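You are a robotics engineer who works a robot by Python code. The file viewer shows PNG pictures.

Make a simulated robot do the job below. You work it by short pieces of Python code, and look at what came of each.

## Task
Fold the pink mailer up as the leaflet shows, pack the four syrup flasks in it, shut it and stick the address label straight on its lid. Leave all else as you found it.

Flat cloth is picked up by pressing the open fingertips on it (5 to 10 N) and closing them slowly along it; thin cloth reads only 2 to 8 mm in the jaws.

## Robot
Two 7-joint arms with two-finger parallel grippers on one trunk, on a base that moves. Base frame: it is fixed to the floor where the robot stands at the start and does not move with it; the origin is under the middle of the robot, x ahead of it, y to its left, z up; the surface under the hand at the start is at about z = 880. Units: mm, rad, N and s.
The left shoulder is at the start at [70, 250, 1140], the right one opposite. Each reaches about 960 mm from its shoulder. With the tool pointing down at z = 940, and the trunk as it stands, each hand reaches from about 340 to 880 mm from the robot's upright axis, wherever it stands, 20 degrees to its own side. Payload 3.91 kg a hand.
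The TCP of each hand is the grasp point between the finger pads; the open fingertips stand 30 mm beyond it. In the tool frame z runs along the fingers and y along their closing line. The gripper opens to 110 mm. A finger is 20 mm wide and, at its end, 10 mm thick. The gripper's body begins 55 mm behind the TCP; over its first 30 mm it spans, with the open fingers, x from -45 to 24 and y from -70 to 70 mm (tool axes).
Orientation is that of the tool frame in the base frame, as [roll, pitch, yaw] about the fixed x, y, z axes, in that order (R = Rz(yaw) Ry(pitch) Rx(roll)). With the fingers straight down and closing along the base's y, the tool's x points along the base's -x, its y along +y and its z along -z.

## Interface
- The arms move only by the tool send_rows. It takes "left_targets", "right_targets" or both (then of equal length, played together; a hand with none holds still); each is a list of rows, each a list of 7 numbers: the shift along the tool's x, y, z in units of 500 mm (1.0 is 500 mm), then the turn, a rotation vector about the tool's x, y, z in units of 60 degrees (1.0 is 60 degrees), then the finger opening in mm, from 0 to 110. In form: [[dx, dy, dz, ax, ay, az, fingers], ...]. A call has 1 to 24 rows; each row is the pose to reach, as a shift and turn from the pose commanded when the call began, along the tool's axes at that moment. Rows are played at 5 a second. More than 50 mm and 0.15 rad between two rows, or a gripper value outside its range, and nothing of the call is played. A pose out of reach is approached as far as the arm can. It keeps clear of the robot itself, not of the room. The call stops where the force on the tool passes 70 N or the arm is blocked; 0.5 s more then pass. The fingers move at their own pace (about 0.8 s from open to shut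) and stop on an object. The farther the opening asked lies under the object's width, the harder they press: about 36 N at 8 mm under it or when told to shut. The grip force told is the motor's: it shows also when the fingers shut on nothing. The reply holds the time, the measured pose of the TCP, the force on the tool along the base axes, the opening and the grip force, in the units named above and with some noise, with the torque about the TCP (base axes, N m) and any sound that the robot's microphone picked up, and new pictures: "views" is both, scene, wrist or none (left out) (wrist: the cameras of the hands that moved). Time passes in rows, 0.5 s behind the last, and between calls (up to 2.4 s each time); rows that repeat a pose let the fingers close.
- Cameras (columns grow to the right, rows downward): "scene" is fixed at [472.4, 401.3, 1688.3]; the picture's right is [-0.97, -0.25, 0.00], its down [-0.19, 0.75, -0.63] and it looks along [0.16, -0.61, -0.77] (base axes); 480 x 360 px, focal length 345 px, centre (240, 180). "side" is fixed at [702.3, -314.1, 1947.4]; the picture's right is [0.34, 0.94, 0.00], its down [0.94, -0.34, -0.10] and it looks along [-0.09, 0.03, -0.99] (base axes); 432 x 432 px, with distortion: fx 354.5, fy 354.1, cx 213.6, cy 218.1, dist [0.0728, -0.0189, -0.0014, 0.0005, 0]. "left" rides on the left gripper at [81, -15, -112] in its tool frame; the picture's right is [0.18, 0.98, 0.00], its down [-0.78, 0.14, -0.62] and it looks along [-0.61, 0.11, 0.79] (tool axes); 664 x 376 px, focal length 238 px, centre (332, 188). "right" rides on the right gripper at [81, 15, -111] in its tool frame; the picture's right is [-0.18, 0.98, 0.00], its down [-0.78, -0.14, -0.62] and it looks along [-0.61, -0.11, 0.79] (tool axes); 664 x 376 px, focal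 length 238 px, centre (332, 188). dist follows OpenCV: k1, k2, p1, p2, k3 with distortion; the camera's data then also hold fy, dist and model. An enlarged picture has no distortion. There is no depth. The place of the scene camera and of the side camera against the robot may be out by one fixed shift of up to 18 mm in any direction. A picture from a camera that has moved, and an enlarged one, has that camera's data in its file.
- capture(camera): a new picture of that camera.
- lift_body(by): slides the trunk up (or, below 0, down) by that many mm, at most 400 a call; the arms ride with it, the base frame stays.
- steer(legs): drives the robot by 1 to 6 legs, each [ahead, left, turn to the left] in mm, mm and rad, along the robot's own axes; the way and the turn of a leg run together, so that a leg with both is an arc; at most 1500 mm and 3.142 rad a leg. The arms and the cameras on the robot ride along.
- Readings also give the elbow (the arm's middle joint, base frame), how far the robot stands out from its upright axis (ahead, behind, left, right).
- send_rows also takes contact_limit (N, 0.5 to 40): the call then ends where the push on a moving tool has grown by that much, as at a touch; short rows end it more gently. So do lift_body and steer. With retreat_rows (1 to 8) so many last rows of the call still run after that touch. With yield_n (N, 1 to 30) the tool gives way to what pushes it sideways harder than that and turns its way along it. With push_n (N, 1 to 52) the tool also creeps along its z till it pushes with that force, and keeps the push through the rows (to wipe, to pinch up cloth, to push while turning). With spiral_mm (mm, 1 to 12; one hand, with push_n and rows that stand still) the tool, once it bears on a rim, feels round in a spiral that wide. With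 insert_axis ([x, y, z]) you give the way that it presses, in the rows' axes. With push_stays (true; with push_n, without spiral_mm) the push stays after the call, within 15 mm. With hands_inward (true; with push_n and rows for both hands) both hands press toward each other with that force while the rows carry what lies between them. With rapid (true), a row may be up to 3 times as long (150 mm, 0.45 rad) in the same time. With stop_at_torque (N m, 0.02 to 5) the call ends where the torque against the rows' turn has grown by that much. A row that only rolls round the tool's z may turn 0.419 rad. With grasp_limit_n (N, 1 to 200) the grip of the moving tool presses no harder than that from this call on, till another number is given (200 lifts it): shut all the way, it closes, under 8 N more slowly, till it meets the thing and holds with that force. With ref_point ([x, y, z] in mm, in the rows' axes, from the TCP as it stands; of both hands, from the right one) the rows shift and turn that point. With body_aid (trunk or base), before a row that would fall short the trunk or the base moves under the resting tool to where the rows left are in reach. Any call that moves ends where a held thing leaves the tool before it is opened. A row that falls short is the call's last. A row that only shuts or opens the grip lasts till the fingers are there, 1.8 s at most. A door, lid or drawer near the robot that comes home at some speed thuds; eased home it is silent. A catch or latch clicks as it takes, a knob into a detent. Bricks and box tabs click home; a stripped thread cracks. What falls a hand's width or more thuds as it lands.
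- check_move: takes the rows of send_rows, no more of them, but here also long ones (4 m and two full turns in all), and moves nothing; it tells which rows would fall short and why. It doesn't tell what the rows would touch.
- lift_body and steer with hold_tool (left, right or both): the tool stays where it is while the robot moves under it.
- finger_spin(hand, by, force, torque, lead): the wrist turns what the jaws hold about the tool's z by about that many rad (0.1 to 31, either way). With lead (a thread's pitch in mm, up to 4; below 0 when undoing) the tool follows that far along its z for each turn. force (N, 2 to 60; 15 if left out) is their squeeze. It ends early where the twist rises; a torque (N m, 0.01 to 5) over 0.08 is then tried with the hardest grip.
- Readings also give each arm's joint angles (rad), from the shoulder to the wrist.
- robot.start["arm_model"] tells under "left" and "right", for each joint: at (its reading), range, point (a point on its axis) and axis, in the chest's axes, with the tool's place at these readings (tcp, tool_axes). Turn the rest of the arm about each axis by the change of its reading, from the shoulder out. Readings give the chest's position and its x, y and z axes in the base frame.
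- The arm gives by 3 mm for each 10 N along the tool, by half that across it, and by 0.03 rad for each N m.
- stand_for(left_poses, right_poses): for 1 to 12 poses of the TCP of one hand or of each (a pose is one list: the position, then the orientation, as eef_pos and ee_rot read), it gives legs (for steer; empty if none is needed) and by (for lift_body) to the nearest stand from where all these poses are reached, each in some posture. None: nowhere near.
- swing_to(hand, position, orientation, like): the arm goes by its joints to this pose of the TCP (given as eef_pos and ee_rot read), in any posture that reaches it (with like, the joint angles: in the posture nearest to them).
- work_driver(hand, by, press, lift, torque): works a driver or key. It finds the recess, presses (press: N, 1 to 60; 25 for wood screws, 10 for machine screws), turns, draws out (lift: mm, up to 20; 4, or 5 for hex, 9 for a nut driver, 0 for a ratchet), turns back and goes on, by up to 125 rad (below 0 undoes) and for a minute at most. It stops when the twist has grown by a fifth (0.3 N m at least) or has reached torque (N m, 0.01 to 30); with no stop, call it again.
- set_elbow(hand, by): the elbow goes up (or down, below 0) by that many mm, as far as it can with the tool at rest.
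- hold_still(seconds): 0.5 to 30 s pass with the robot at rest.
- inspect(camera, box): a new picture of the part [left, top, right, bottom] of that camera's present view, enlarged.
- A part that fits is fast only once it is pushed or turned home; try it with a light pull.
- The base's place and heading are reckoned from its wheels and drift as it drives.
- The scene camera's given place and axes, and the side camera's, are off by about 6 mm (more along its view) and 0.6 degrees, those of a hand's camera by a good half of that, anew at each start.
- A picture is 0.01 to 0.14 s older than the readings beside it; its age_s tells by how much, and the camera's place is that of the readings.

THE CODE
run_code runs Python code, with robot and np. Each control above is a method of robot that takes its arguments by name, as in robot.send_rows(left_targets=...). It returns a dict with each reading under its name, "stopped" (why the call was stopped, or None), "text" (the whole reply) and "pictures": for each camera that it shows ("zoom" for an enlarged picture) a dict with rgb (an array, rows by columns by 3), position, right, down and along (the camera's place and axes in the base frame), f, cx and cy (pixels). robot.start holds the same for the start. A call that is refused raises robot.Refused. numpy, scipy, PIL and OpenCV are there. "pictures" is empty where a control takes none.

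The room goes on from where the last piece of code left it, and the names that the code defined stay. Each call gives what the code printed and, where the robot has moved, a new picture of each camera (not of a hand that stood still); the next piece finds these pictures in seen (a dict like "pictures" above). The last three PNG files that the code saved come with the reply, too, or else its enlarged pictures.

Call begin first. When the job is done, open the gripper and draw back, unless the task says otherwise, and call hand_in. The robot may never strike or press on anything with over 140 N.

Request:
begin()

```text
The code runs in /workdir/runs/start0.
time_s: 0.0
left_eef_pos: [542.9, -73.1, 1180.8]
left_ee_rot: [3.141, -0.001, -3.141]
left_ft_force: [1.2, 0.7, -0.7]
left_moment: [-0.02, 0.01, -0.02]
left_grip_width: 109.8
left_finger_force: 0.1
left_joint angles: [1.838, 0.094, -1.302, 1.403, -1.349, 1.895, -1.759]
left_elbow: [456.1, 268.1, 1250.2]
right_eef_pos: [410.4, -559.0, 1173.1]
right_ee_rot: [3.14, -0.003, -3.141]
right_ft_force: [0.6, -0.2, -1.1]
right_moment: [0.0, 0.01, 0.0]
right_grip_width: 109.9
right_finger_force: 0.0
right_joint angles: [0.257, 2.082, -0.087, 1.808, 2.096, -1.632, 0.164]
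right_elbow: [39.6, -600.1, 1333.3]
trunk travel left (down, up): [-575.0, 365.0]
robot x, y, heading: [1.3, -0.9, -0.005]
stands out: [589.0, 290.0, 340.0, 679.0]
chest position: [3.9, -2.2, 1139.7]
chest axes: [[1.0, 0.0, -0.0031], [0.0, 1.0, 0.002], [0.0031, -0.002, 1.0]]
at 0 s; pictures: scene, right, left, side
```

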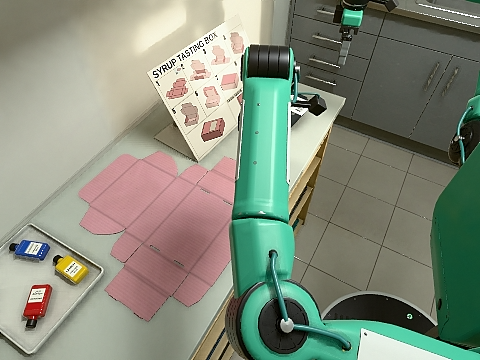

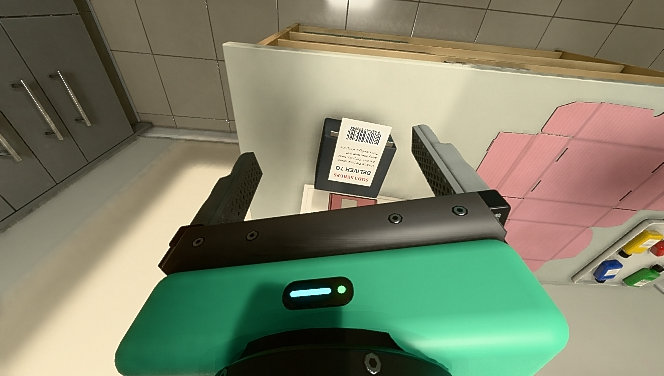

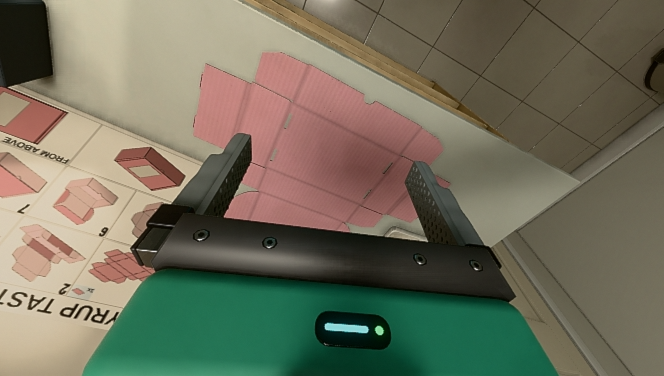

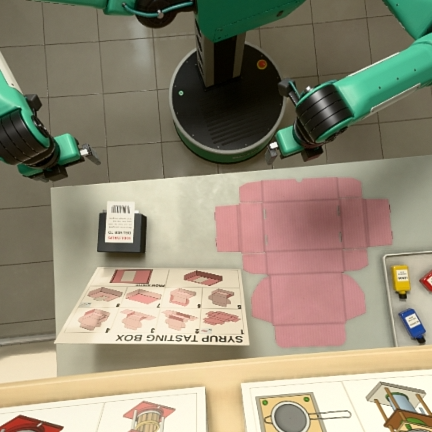

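```python
import numpy as np, cv2
from PIL import Image
print(robot.start.keys())
print(robot.start['arm_model'])
r=robot.inspect(camera='side', box=[50,255,260,355])
im=r['pictures']['zoom']['rgb']; print(im.shape)
Image.fromarray(im[::-1,::-1]).save('a.png')
r=robot.inspect(camera='scene', box=[145,15,265,165])
im=r['pictures']['zoom']['rgb']; print(im.shape)
Image.fromarray(im).save('b.png')
r=robot.inspect(camera='side', box=[205,165,405,355])
im=r['pictures']['zoom']['rgb']; print(im.shape)
Image.fromarray(im).save('c.png')
print({k:v for k,v in r['pictures']['zoom'].items() if k!='rgb'})
```

```text
dict_keys(['stopped', 'text', 'time_s', 'left_eef_pos', 'left_ee_rot', 'left_ft_force', 'left_moment', 'left_grip_width', 'left_finger_force', 'left_joint angles', 'left_elbow', 'right_eef_pos', 'right_ee_rot', 'right_ft_force', 'right_moment', 'right_grip_width', 'right_finger_force', 'right_joint angles', 'right_elbow', 'trunk travel left (down, up)', 'robot x, y, heading', 'stands out', 'chest position', 'chest axes', 'pictures', 'arm_model'])
{'left': {'at': [1.83731, 0.09372, -1.30219, 1.40377, -1.34827, 1.89473, -1.75947], 'range': [[-1.15192, 2.96706], [-0.40143, 2.56563], [-2.56563, 2.56563], [0.03491, 2.51327], [-2.86234, 2.86234], [-2.00713, 2.00713], [-3.00197, 3.00197]], 'point': [[66.4, 176.7, 0.2], [66.4, 252.3, 0.0], [181.6, 263.6, 31.8], [450.6, 270.8, 111.7], [490.3, 165.7, 154.1], [534.5, -68.4, 235.1], [534.8, -68.5, 180.1]], 'axis': [[0.0, -1.0, 0.002], [-0.2664, 0.002, 0.9639], [-0.9596, -0.0942, -0.265], [0.2808, -0.2661, -0.9222], [-0.1757, 0.9303, -0.3219], [0.9822, 0.1875, 0.0057], [-0.0064, 0.0028, 1.0]], 'slides': [False, False, False, False, False, False, False], 'tcp': [535.7, -68.9, 45.1], 'tool_axes': [[-1.0, 0.0, -0.0064], [0.0, 1.0, -0.0028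], [0.0064, -0.0028, -1.0]]}, 'right': {'at': [0.25674, 2.08165, -0.08779, 1.80816, 2.09649, -1.63153, 0.16458], 'range': [[-1.15192, 2.96706], [-0.40143, 2.56563], [-2.56563, 2.56563], [0.03491, 2.51327], [-2.86234, 2.86234], [-2.00713, 2.00713], [-3.00197, 3.00197]], 'point': [[66.4, -172.1, 0.9], [66.4, -247.7, 1.0], [51.3, -352.2, 58.0], [35.8, -597.1, 194.4], [154.5, -594.8, 212.3], [402.2, -553.7, 228.7], [402.5, -553.8, 173.7]], 'axis': [[0.0, -1.0, 0.002], [-0.9664, -0.0005, -0.2569], [-0.1256, -0.8713, 0.4743], [-0.1386, 0.4888, 0.8613], [0.9843, 0.1636, 0.0655], [0.1637, -0.9865, 0.0037], [0.0053, -0.0028, -1.0]], 'slides': [False, False, False, False, False, False, False], 'tcp': [403.2, -554.2, 38.7], 'tool_axes': [[-1.0, 0.0001, -0.0053], [0.0001, 1.0, -0.0028], [0.0053, -0.0028, -1.0]]}}
(432, 432, 3)
(360, 480, 3)
(432, 432, 3)
{'position': array([ 702.3, -314.1, 1947.4]), 'right': array([0.3399, 0.9405, 0.    ]), 'down': array([ 0.9357, -0.3382, -0.0999]), 'along': array([-0.0939,  0.034 , -0.995 ]), 'f': 780.5, 'cx': 18.8, 'cy': 124.7, 'age_s': 0.105}
at 0 s; pictures: a.png, b.png, c.png
```

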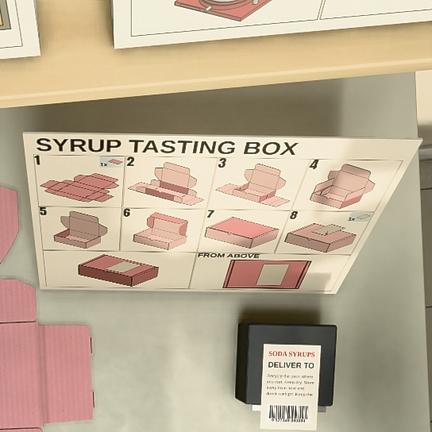

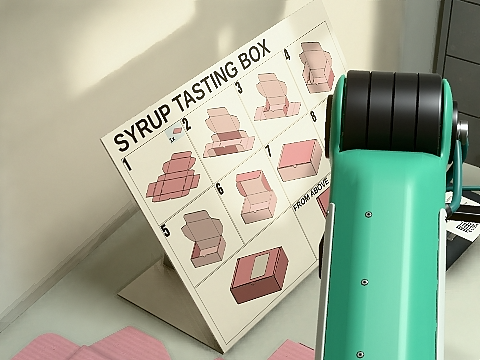

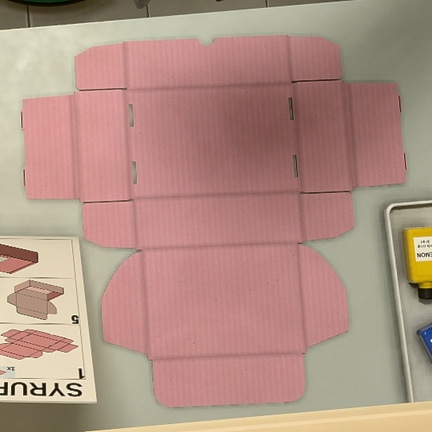

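```python
def zoom(cam, box, name=None, rot=False, scale=2):
    r=robot.inspect(camera=cam, box=[int(b) for b in box])
    p=r['pictures']['zoom']
    im=p['rgb']
    if rot: im=im[::-1,::-1]
    if name:
        Image.fromarray(im).resize((im.shape[1]*scale,im.shape[0]*scale),Image.LANCZOS).save(name)
    return p
zoom('side',[155,275,250,345],'a.png',True)
zoom('side',[65,275,160,345],'b.png',True)
zoom('side',[85,255,245,295],'c.png',True)
```

```text
at 0 s; pictures: a.png, b.png, c.png
```

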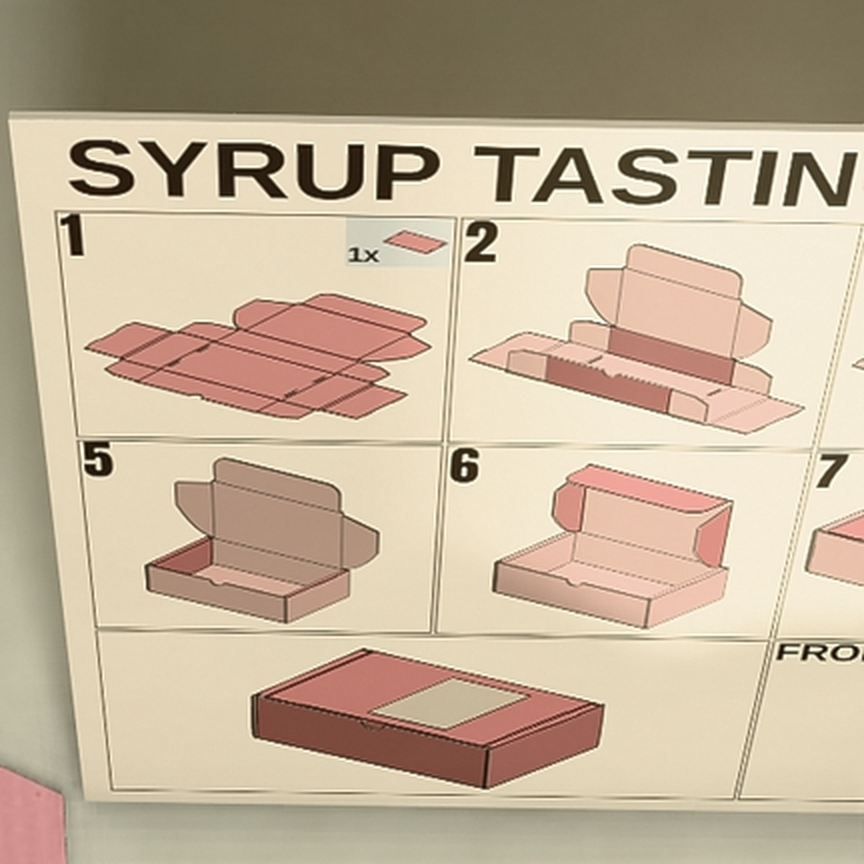

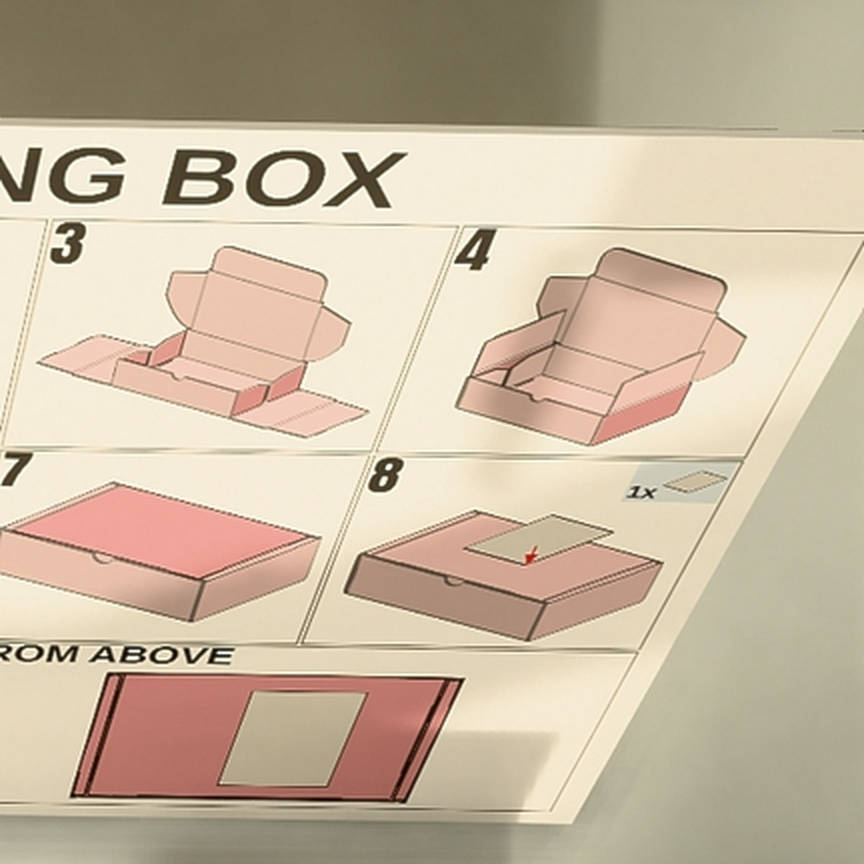

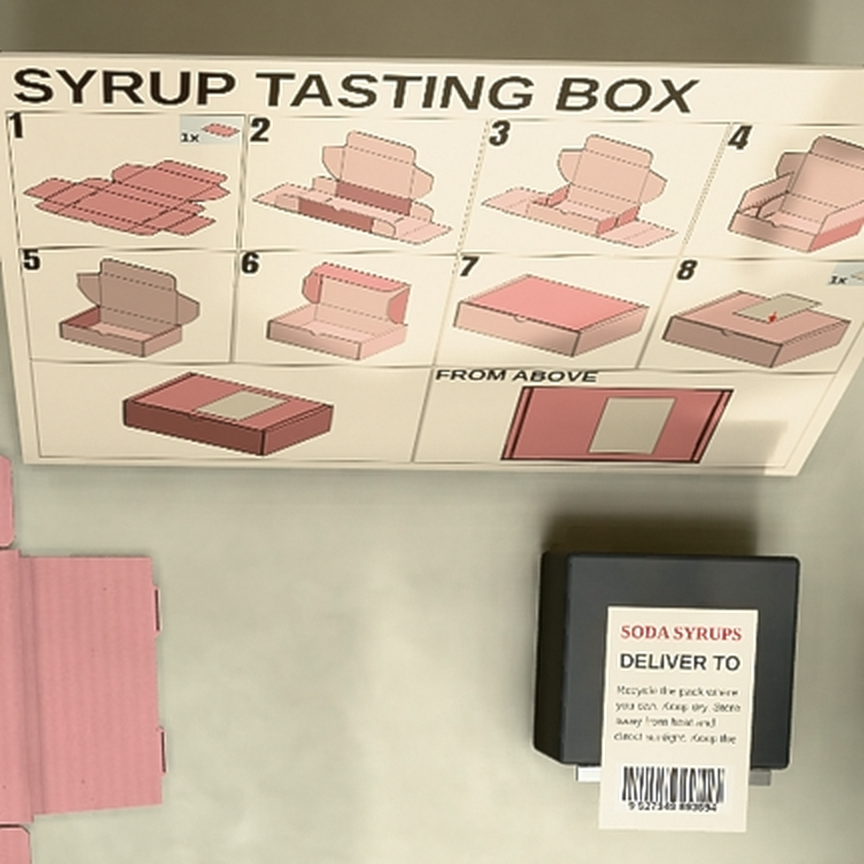

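```python
from scipy.spatial.transform import Rotation as Rot
np.set_printoptions(precision=1, suppress=True, linewidth=160)
def proj(p, X):
    X=np.asarray(X,float); d=X-np.asarray(p['position'])
    x=d@np.asarray(p['right']); y=d@np.asarray(p['down']); z=d@np.asarray(p['along'])
    x=x/z; y=y/z
    if p.get('dist') is not None:
        k1,k2,p1,p2,k3=p['dist']; r2=x*x+y*y
        s=1+k1*r2+k2*r2**2+k3*r2**3
        x,y=x*s+2*p1*x*y+p2*(r2+2*x*x), y*s+p1*(r2+2*y*y)+2*p2*x*y
    fy=p.get('fy',p['f'])
    return np.stack([p['f']*x+p['cx'], fy*y+p['cy']],-1)
def ray(p,u,v):
    fy=p.get('fy',p['f'])
    x=(u-p['cx'])/p['f']; y=(v-p['cy'])/fy
    if p.get('dist') is not None:
        x,y=cv2.undistortPoints(np.array([[[x,y]]],float),np.eye(3),np.array(p['dist'],float))[0,0]
    d=x*np.asarray(p['right'])+y*np.asarray(p['down'])+np.asarray(p['along'])
    return np.asarray(p['position'],float), d/np.linalg.norm(d)
def onz(p,u,v,z):
    o,d=ray(p,u,v); return o+d*(z-o[2])/d[2]
def tri(obs):
    A=np.zeros((3,3)); b=np.zeros(3)
    for p,u,v in obs:
        o,d=ray(p,u,v); M=np.eye(3)-np.outer(d,d); A+=M; b+=M@o
    X=np.linalg.solve(A,b)
    return X,[float(np.linalg.norm(np.cross(X-ray(*o)[0],ray(*o)[1]))) for o in obs]
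for k,p in robot.start['pictures'].items(): print(k,{a:b for a,b in p.items() if a!='rgb'})
pz=zoom('side',[205,165,405,355])
pts={'FL_base':(291,81),'FR_base':(128,90),'BR_base':(133,199),'BL_base':(299,192),'backR':(139,250),'backL':(300,243),'lidR':(150,358),'lidL':(305,352),'tuckend':(230,405),'frontR':(124,41),'frontL':(289,34),'sideRf':(23,99),'sideRb':(26,199),'sideLf':(401,83),'sideLb':(405,184),'dblRf':(76,93),'dblLf':(343,82)}
for k,(u,v) in pts.items(): print(k,onz(pz,u,v,882))
ps=robot.start['pictures']['side']
for u,v in [(52,187),(432,154),(55,370)]: print(onz(ps,u,v,880))
```

```text
scene {'position': array([ 472.4,  401.3, 1688.3]), 'right': array([-1. , -0.2,  0. ]), 'down': array([-0.2,  0.7, -0.6]), 'along': array([ 0.2, -0.6, -0.8]), 'f': 345.1, 'cx': 240.0, 'cy': 180.0, 'age_s': 0.102}
right {'position': array([ 328.6, -544.6, 1285.6]), 'right': array([0.2, 1. , 0. ]), 'down': array([ 0.8, -0.1,  0.6]), 'along': array([ 0.6, -0.1, -0.8]), 'f': 238.0, 'cx': 332.0, 'cy': 188.0, 'age_s': 0.119}
left {'position': array([ 461. ,  -88.3, 1295.6]), 'right': array([-0.2,  1. ,  0. ]), 'down': array([0.8, 0.1, 0.6]), 'along': array([ 0.6,  0.1, -0.8]), 'f': 238.0, 'cx': 332.0, 'cy': 188.0, 'age_s': 0.103}
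side {'position': array([ 702.3, -314.1, 1947.4]), 'right': array([0.3, 0.9, 0. ]), 'down': array([ 0.9, -0.3, -0.1]), 'along': array([-0.1,  0. , -1. ]), 'f': 354.5, 'cx': 213.6, 'cy': 218.1, 'fy': 354.1, 'dist': array([ 0.1, -0. , -0. ,  0. ,  0. ]), 'model': 'radial', 'age_s': 0.105}
FL_base [672.4  96.1 882. ]
FR_base [ 607.7 -119.8  882. ]
BR_base [ 749.9 -166.2  882. ]
BL_base [817.8  49.5 882. ]
backR [ 816.8 -182.9  882. ]
backL [882.   25.1 882. ]
lidR [ 954.8 -219.5  882. ]
lidL [1017.8  -22.4  882. ]
tuckend [1047.6 -141.5  882. ]
frontR [ 541.6 -100.8  882. ]
frontL [610.2 118.1 882. ]
sideRf [ 570.3 -260.2  882. ]
sideRb [ 700.5 -303.   882. ]
sideLf [726.6 237.7 882. ]
sideLb [856.8 189.2 882. ]
dblRf [ 587.3 -188.7  882. ]
dblLf [698.1 163.  882. ]
[ 347.9 -703.3  880. ]
[642.8 404.1 880. ]
[ 857. -849.  880.]
at 0 s; pictures: 008_zoom.png
```

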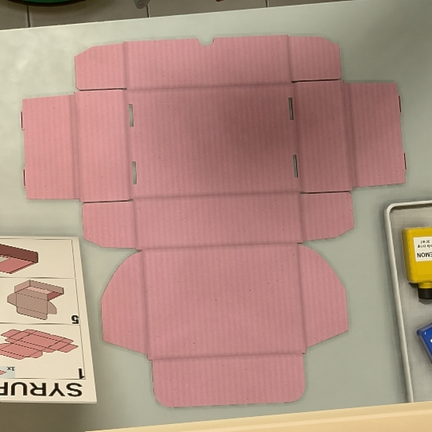

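```python
print(robot.start['text'])
zoom('scene',[0,215,125,355],'a.png')
zoom('scene',[70,140,250,330],'b.png')
zoom('right',[290,100,420,215],'c.png')
```

```text
time_s: 0.0
left_eef_pos: [542.9, -73.1, 1180.8]
left_ee_rot: [3.141, -0.001, -3.141]
left_ft_force: [1.2, 0.7, -0.7]
left_moment: [-0.02, 0.01, -0.02]
left_grip_width: 109.8
left_finger_force: 0.1
left_joint angles: [1.838, 0.094, -1.302, 1.403, -1.349, 1.895, -1.759]
left_elbow: [456.1, 268.1, 1250.2]
right_eef_pos: [410.4, -559.0, 1173.1]
right_ee_rot: [3.14, -0.003, -3.141]
right_ft_force: [0.6, -0.2, -1.1]
right_moment: [0.0, 0.01, 0.0]
right_grip_width: 109.9
right_finger_force: 0.0
right_joint angles: [0.257, 2.082, -0.087, 1.808, 2.096, -1.632, 0.164]
right_elbow: [39.6, -600.1, 1333.3]
trunk travel left (down, up): [-575.0, 365.0]
robot x, y, heading: [1.3, -0.9, -0.005]
stands out: [589.0, 290.0, 340.0, 679.0]
chest position: [3.9, -2.2, 1139.7]
chest axes: [[1.0, 0.0, -0.0031], [0.0, 1.0, 0.002], [0.0031, -0.002, 1.0]]
at 0 s; pictures: a.png, b.png, c.png
```

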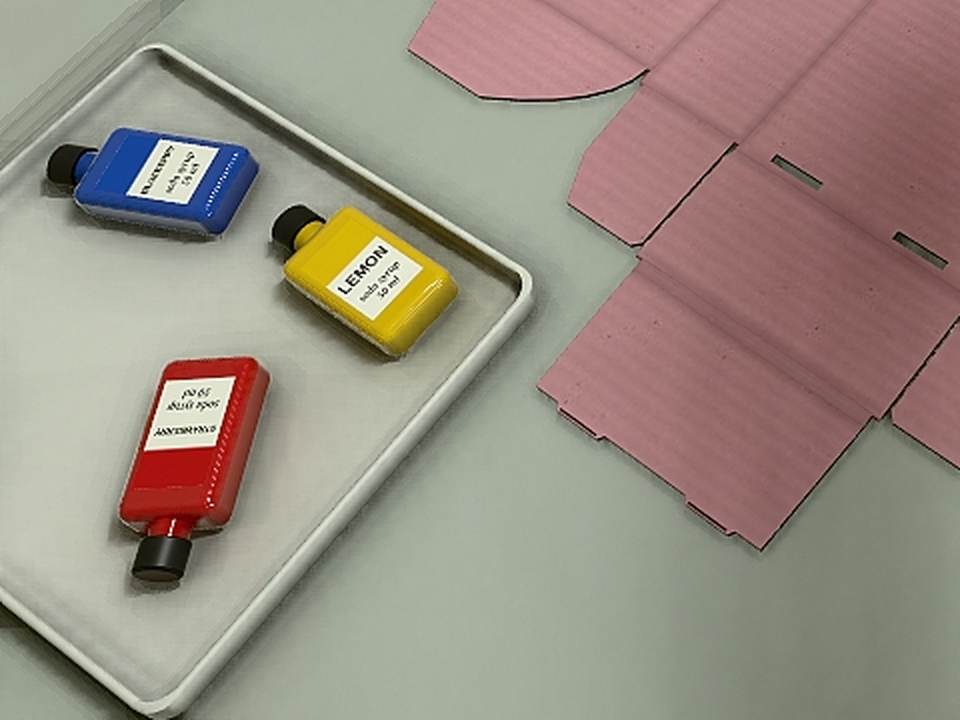

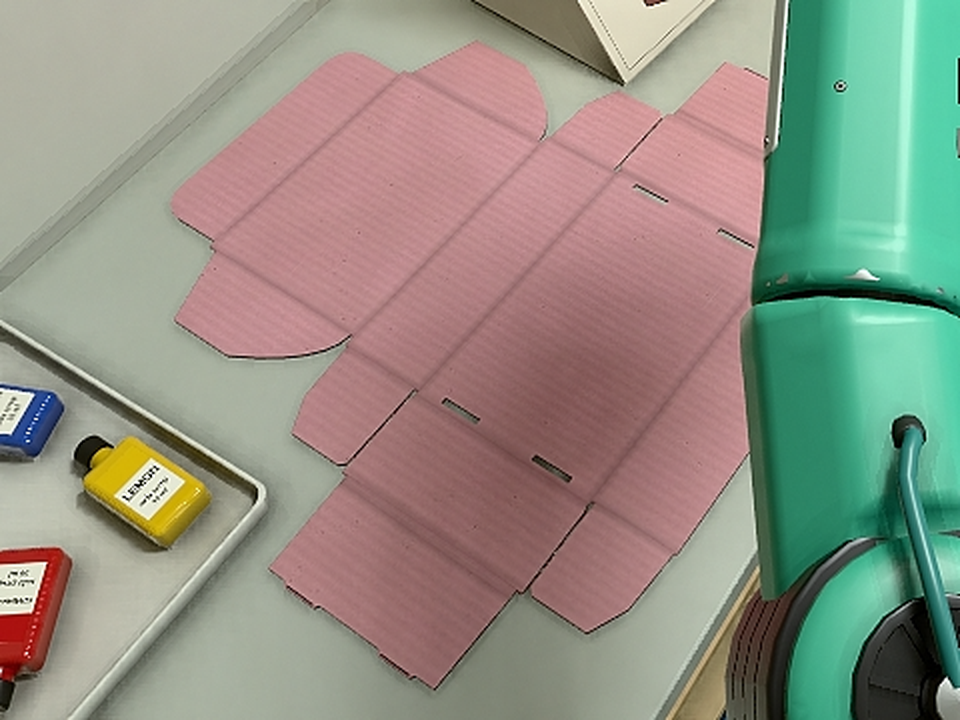

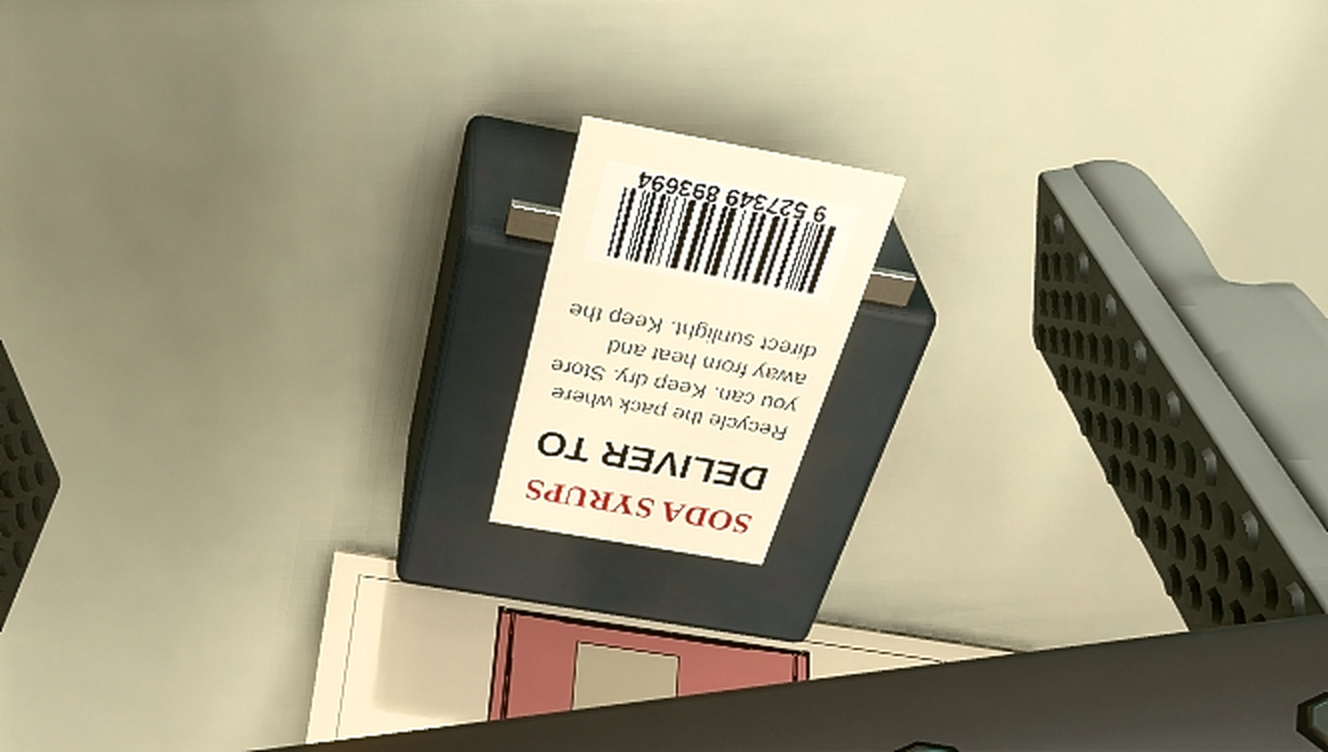

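```python
S=dict(robot.start)
def Rrpy(r): return Rot.from_euler('xyz',r).as_matrix()
def rpy(R): return Rot.from_matrix(R).as_euler('xyz')
def Rv(v): return Rot.from_rotvec(np.asarray(v,float)).as_matrix()
def Rz(d): return Rv([0,0,np.radians(d)])
def Ry(d): return Rv([0,np.radians(d),0])
def Rx(d): return Rv([np.radians(d),0,0])
def meas(h): return np.array(S[h+'_eef_pos'],float), Rrpy(S[h+'_ee_rot'])
CMD={h:list(meas(h)) for h in ('left','right')}
GRIP={'left':110.,'right':110.}
def upd(r):
    for k,v in r.items():
        if k not in('pictures',): S[k]=v
    return r
def sync(*hs):
    for h in hs or ('left','right'): CMD[h]=list(meas(h))
r=upd(robot.steer(legs=[[0,0,-0.262+0.005]]))
print(r['text'])
```

```text
time_s: 1.4
left_eef_pos: [505.6, -212.3, 1181.1]
left_ee_rot: [3.141, -0.001, 2.879]
left_ft_force: [1.4, 0.0, -1.3]
left_moment: [0.04, 0.01, 0.02]
left_grip_width: 109.8
left_finger_force: 0.0
left_joint angles: [1.838, 0.094, -1.302, 1.401, -1.347, 1.895, -1.761]
left_elbow: [508.1, 143.1, 1248.7]
right_eef_pos: [251.1, -645.7, 1173.8]
right_ee_rot: [3.139, -0.002, 2.881]
right_ft_force: [0.2, 0.7, -0.9]
right_moment: [0.02, -0.03, 0.0]
right_grip_width: 109.9
right_finger_force: 0.2
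right_joint angles: [0.253, 2.082, -0.086, 1.808, 2.098, -1.632, 0.166]
right_elbow: [-113.0, -590.2, 1332.5]
trunk travel left (down, up): [-575.0, 365.0]
robot x, y, heading: [-0.3, 2.3, -0.263]
stands out: [590.0, 290.0, 341.0, 678.0]
chest position: [3.8, -2.6, 1139.7]
chest axes: [[0.9657, -0.2595, -0.0035], [0.2595, 0.9657, 0.0015], [0.003, -0.0023, 1.0]]
at 1 s; pictures: scene, right, left, side
```

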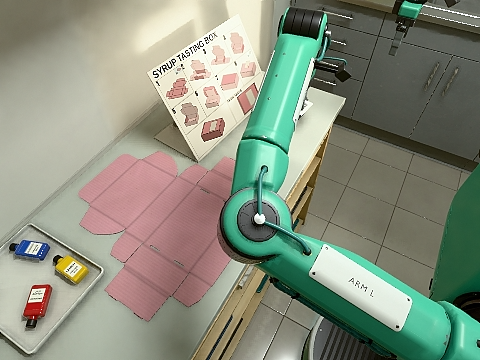

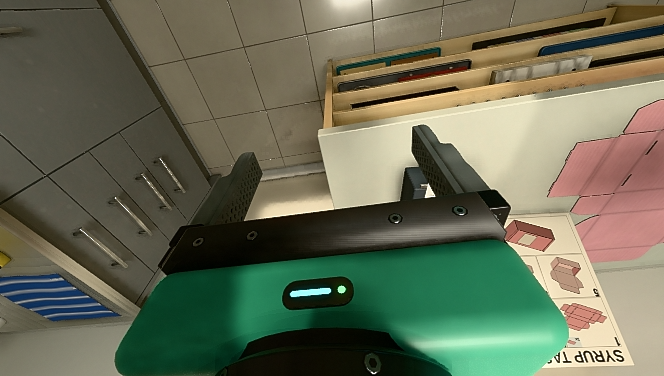

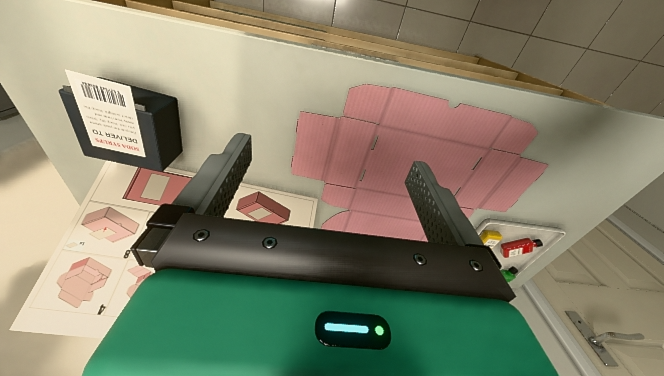

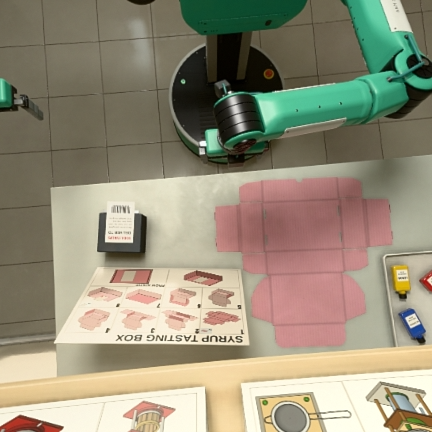

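```python
r=upd(robot.steer(legs=[[110,148,0]]))
print(r['text']); sync()
RT=Rz(-15.0); OT=RT@np.array([110.,150.,880.])
def toT(X): return (np.asarray(X,float)-OT)@RT
def frT(X): return np.asarray(X,float)@RT.T+OT
def mT(h):
    p,R=meas(h); return toT(p), RT.T@R
def cT(h):
    p,R=CMD[h]; return toT(p), RT.T@R
def picT(p):
    q=dict(p); q['position']=toT(p['position'])
    for k in('right','down','along'): q[k]=np.asarray(p[k],float)@RT
    return q
def ortho(p,x0,x1,y0,y1,z=0,s=1.5,name=None,grid=50):
    # picture up = +x, picture left = +y
    H=int((x1-x0)*s); W=int((y1-y0)*s)
    xs=x1-(np.arange(H)+.5)/s; ys=y1-(np.arange(W)+.5)/s
    X=np.stack([np.repeat(xs[:,None],W,1),np.repeat(ys[None],H,0),np.full((H,W),float(z))],-1)
    uv=proj(p,X).astype(np.float32)
    uv-=PIXOFF
    im=cv2.remap(np.ascontiguousarray(p['rgb']),uv[...,0],uv[...,1],cv2.INTER_CUBIC)
    if grid:
        ov=im.copy()
        for x in np.arange(np.ceil(x0/grid)*grid,x1,grid):
            v=int((x1-x)*s); cv2.line(ov,(0,v),(W,v),(0,0,255),1); cv2.putText(im,str(int(x)),(2,v-2),0,.4,(0,0,160),1)
        for y in np.arange(np.ceil(y0/grid)*grid,y1,grid):
            u=int((y1-y)*s); cv2.line(ov,(u,0),(u,H),(0,0,255),1); cv2.putText(im,str(int(y)),(u+2,12),0,.4,(0,0,160),1)
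        im=cv2.addWeighted(im,.75,ov,.25,0)
    if name: Image.fromarray(im).save(name)
    return im
PIXOFF=0.5
def cap(cam): return picT(robot.capture(camera=cam)['pictures'][cam])
ortho(cap('side'),350,1050,-750,550,z=1,s=1,name='a.png')
ortho(cap('scene'),350,1050,-750,550,z=1,s=1,name='b.png')
print(mT('left'),mT('right'))
```

```text
time_s: 3.5
left_eef_pos: [649.3, -95.0, 1181.5]
left_ee_rot: [3.141, 0.001, 2.879]
left_ft_force: [0.4, -0.1, -0.4]
left_moment: [-0.03, 0.0, 0.02]
left_grip_width: 109.8
left_finger_force: 0.1
left_joint angles: [1.838, 0.093, -1.302, 1.401, -1.347, 1.895, -1.761]
left_elbow: [651.6, 257.3, 1248.8]
right_eef_pos: [396.6, -530.4, 1173.3]
right_ee_rot: [3.139, -0.002, 2.881]
right_ft_force: [-0.3, -0.8, -0.8]
right_moment: [-0.01, 0.0, 0.01]
right_grip_width: 109.9
right_finger_force: 0.1
right_joint angles: [0.257, 2.08, -0.087, 1.808, 2.096, -1.632, 0.164]
right_elbow: [22.7, -473.9, 1332.0]
trunk travel left (down, up): [-575.0, 365.0]
robot x, y, heading: [144.1, 113.2, -0.262]
stands out: [589.0, 290.0, 339.0, 679.0]
chest position: [148.5, 112.9, 1140.2]
chest axes: [[0.9658, -0.2592, -0.003], [0.2592, 0.9658, 0.0021], [0.0023, -0.0029, 1.0]]
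(array([541.8, -73.7, 301.5]), array([[-1.,  0.,  0.],
       [ 0.,  1.,  0.],
       [-0.,  0., -1.]])) (array([ 410.4, -559.7,  293.3]), array([[-1., -0., -0.],
       [-0.,  1.,  0.],
       [ 0.,  0., -1.]]))
at 4 s; pictures: scene, right, left, side, a.png, b.png
```

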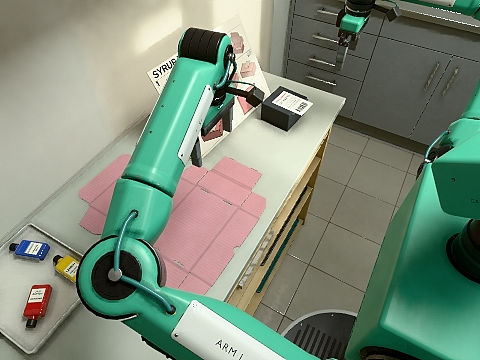

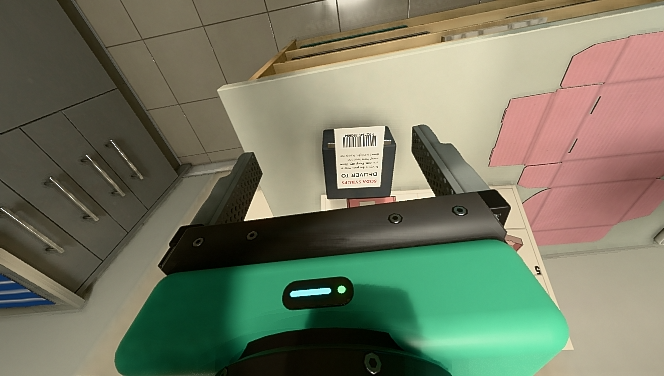

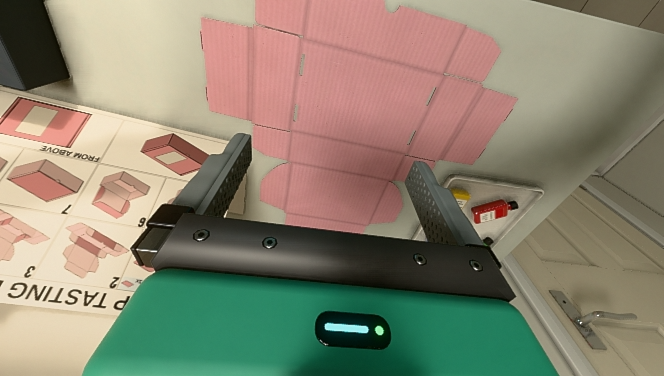

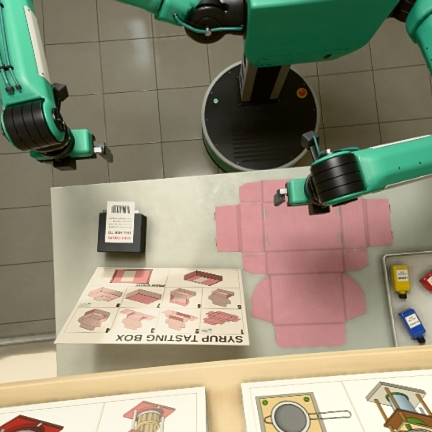

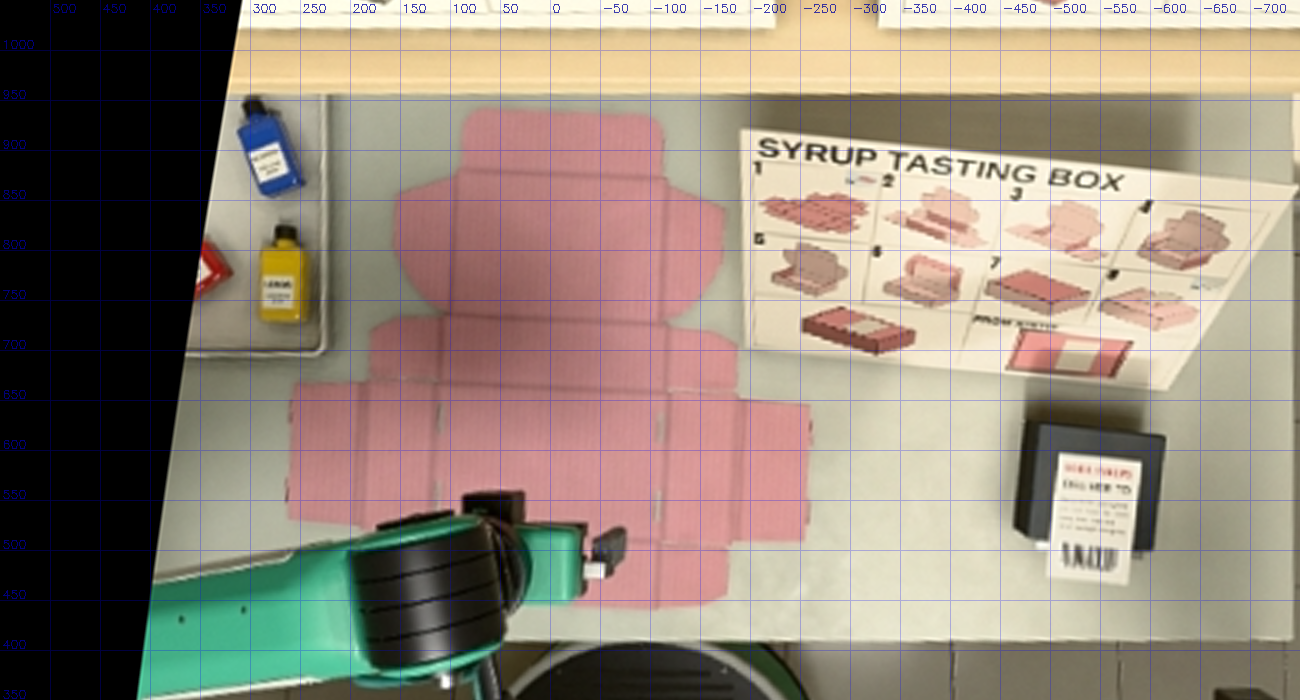

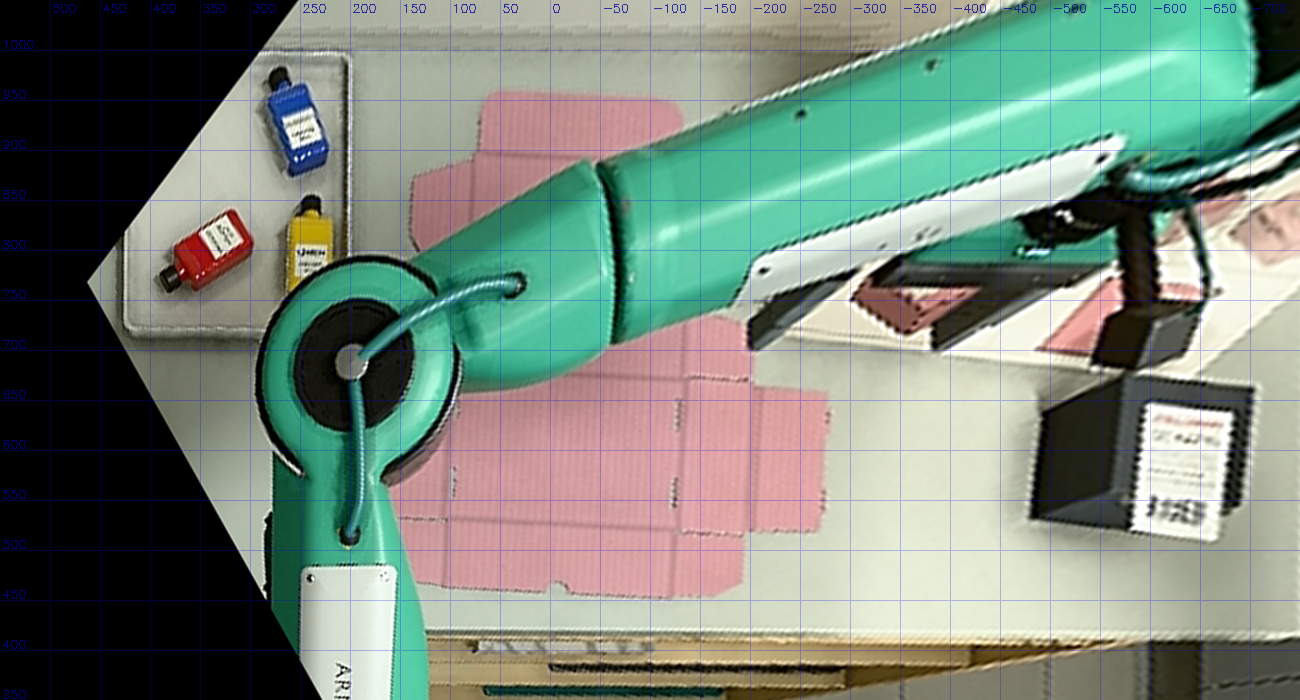

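```python
from scipy.spatial.transform import Slerp
DOWN=np.diag([-1.,1.,-1.])
def ori(z,y):
    z=np.asarray(z,float); z=z/np.linalg.norm(z); y=np.asarray(y,float); y=y-z*(y@z); y/=np.linalg.norm(y)
    return np.stack([np.cross(y,z),y,z],1)
def rvec(R): return Rot.from_matrix(R).as_rotvec()
def _n(a,b,step,astep):
    return max(1,int(np.ceil(max(np.linalg.norm(b[0]-a[0])/step,np.linalg.norm(rvec(a[1].T@b[1]))/astep)-1e-6)))
def _interp(a,b,n):
    w=rvec(a[1].T@b[1])
    return [(a[0]+(b[0]-a[0])*t, a[1]@Rv(w*t), b[2]) for t in np.arange(1,n+1)/n]
def fill(h,wps):
    p,R=cT(h); g=GRIP[h]; out=[]
    for w in wps:
        w=tuple(w)+(None,)*(3-len(w))
        p=p if w[0] is None else np.asarray(w[0],float); R=R if w[1] is None else w[1]; g=g if w[2] is None else float(w[2])
        out.append((p,R,g))
    return out
def torows(h,poses):
    p0,R0=cT(h)
    return [[float(v) for v in list(R0.T@(p-p0)/500)+list(rvec(R0.T@R)/(np.pi/3))+[g]] for p,R,g in poses]
def st(*hs):
    for h in hs or('left','right'):
        p,R=mT(h); f=np.array(S[h+'_ft_force'])@RT
        print(f"{h[0].upper()} p={p} z={np.round(R[:,2],2).tolist()} y={np.round(R[:,1],2).tolist()} F={f} M={np.round(np.array(S[h+'_moment'])@RT,2).tolist()} w={S[h+'_grip_width']} gf={S[h+'_finger_force']} elb={toT(S[h+'_elbow'])}")
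BASEKEYS=('time_s','left_','right_','trunk travel','robot x','stands out','chest ','at ')
def extra(r):
    for l in r['text'].split('\n'):
        if not l.startswith(BASEKEYS) or 'mean' in l: print('   >',l)
def go(L=None,R=None,step=30,astep=0.12,quiet=False,resync=True,hold=0,**kw):
    W={h:w for h,w in(('left',L),('right',R)) if w is not None}
    for h in W:
        if isinstance(W[h],tuple): W[h]=[W[h]]
        if resync and np.linalg.norm(S[h+'_ft_force'])<2.5 and (np.linalg.norm(CMD[h][0]-meas(h)[0])>1.5 or np.linalg.norm(rvec(CMD[h][1].T@meas(h)[1]))>0.008): sync(h)
    m=max(len(w) for w in W.values())
    W={h:fill(h,list(w)+[(None,)]*(m-len(w))) for h,w in W.items()}
    P={h:[] for h in W}; cur={h:cT(h) for h in W}
    for i in range(m):
        n=max(_n(cur[h],W[h][i],step,astep) for h in W)
        for h in W: P[h]+=_interp(cur[h],W[h][i],n); cur[h]=W[h][i]
    for h in W: P[h]+=[P[h][-1]]*hold
    N=len(next(iter(P.values())))
    k=int(np.ceil(N/24)); sz=int(np.ceil(N/k))
    for i in range(0,N,sz):
        a={h+'_targets':torows(h,P[h][i:i+sz]) for h in W}
        r=upd(robot.send_rows(views='none',**a,**kw))
        extra(r)
        bad=False
        for h in W:
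            p,Rr,g=P[h][i:i+sz][-1]; GRIP[h]=g
            CMD[h]=[frT(p),RT@Rr]
            e=np.linalg.norm(mT(h)[0]-p); ea=np.linalg.norm(rvec(mT(h)[1].T@Rr))
            if r['stopped'] or 'push_n' in kw or 'yield_n' in kw: sync(h)
            elif (e>6 or ea>0.05) and np.linalg.norm(S[h+'_ft_force'])<5:
                print('   ! short',h,round(e,1),round(ea,3)); sync(h); bad=True
        if r['stopped'] or bad:
            if r['stopped']: print('   STOPPED:',r['stopped'])
            break
    if not quiet: st(*W)
    return r
def chk(h,*wps):
    r=robot.check_move(**{h+'_targets':torows(h,fill(h,wps))}); print(r['text'])
AM=robot.start['arm_model']
def chestT():
    return toT(S['chest position']), RT.T@np.array(S['chest axes']).T
def fk(h,q,chest=None):
    m=AM[h]; R=np.eye(3); t=np.zeros(3); pts=[];axs=[]
    for i in range(7):
        a=np.array(m['axis'][i]); a=a/np.linalg.norm(a); p=np.array(m['point'][i])
        pts.append(R@p+t); axs.append(R@a)
        Ri=Rv(a*(q[i]-m['at'][i])); t=R@(p-Ri@p)+t; R=R@Ri
    c,C=chest or chestT()
    return C@(R@np.array(m['tcp'])+t)+c, C@R@np.array(m['tool_axes']).T, np.array(pts)@C.T+c, np.array(axs)@C.T
for h in('left','right'):
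    p,R,pts,ax=fk(h,S[h+'_joint angles']); print(p,R,pts,sep='\n')
chk('left',([400,60,330],DOWN))
```

```text
[540.3 -71.9 304.1]
[[-1.  0.  0.]
 [ 0.  1. -0.]
 [-0. -0. -1.]]
[[ 70.7 174.2 260.6]
 [ 70.7 249.8 260.5]
 [186.  260.9 292.1]
 [455.2 267.6 371.4]
 [495.2 162.5 413.5]
 [539.9 -71.7 494.1]
 [540.  -71.7 439.1]]
[ 407.5 -556.9  296.4]
[[-1. -0.  0.]
 [-0.  1.  0.]
 [-0.  0. -1.]]
[[  70.6 -174.6  260.5]
 [  70.5 -250.2  260.5]
 [  55.6 -354.9  317.1]
 [  40.5 -600.4  452.7]
 [ 159.2 -598.1  470.4]
 [ 406.9 -557.   486.4]
 [ 407.1 -556.9  431.4]]
every row is in reach
at 4 s; pictures: scene, side
```

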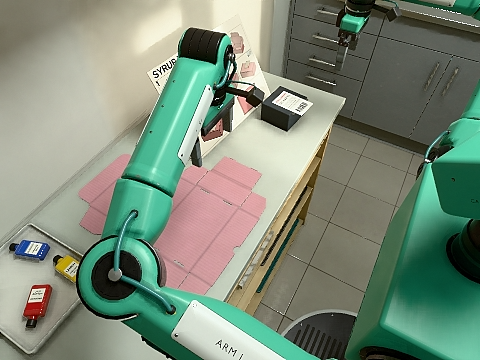

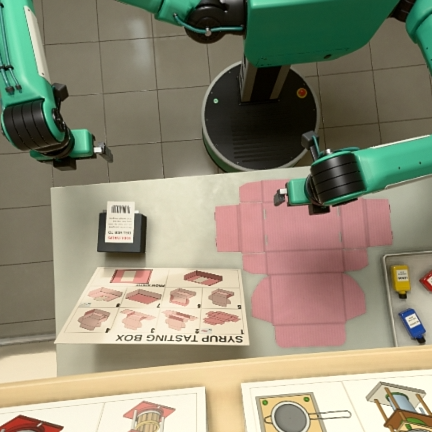

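```python
V={}
go(L=([480,10,300],Rz(-10)@DOWN))
V['L1']=cap('left')
go(L=([520,150,250],Rz(-10)@Ry(-10)@DOWN))
V['L2']=cap('left')
go(L=([560,200,300],Rz(-10)@Ry(-65)@DOWN))
V['L3']=cap('left')
for n,k in zip('abc',['L1','L2','L3']): Image.fromarray(V[k]['rgb']).resize((1328,752),Image.LANCZOS).save(n+'.png')
```

```text
> left joints allow a turn about the tool's z of: [1.222, -5.585]
L p=[480.2  10.5 301.2] z=[-0.0, -0.0, -1.0] y=[0.17, 0.99, -0.0] F=[-0.2  0.  -0.1] M=[0.04, -0.03, -0.02] w=109.8 gf=0.1 elb=[422.2 371.4 405.2]
   > left joints allow a turn about the tool's z of: [0.873, -5.061]
L p=[520.  150.9 248.9] z=[0.17, -0.03, -0.99] y=[0.17, 0.98, 0.0] F=[-0.1  0.6  0.3] M=[-0.03, 0.03, -0.01] w=109.8 gf=0.1 elb=[368.4 500.  358.3]
   > left joints allow a turn about the tool's z of: [1.222, -5.934]
L p=[559.8 202.3 299.9] z=[0.89, -0.16, -0.42] y=[0.17, 0.98, 0.0] F=[-0.3 -0.5  0.2] M=[-0.01, -0.01, 0.0] w=109.8 gf=0.1 elb=[284.4 581.5 318.8]
at 10 s; pictures: scene, left, side, a.png, b.png, c.png
```

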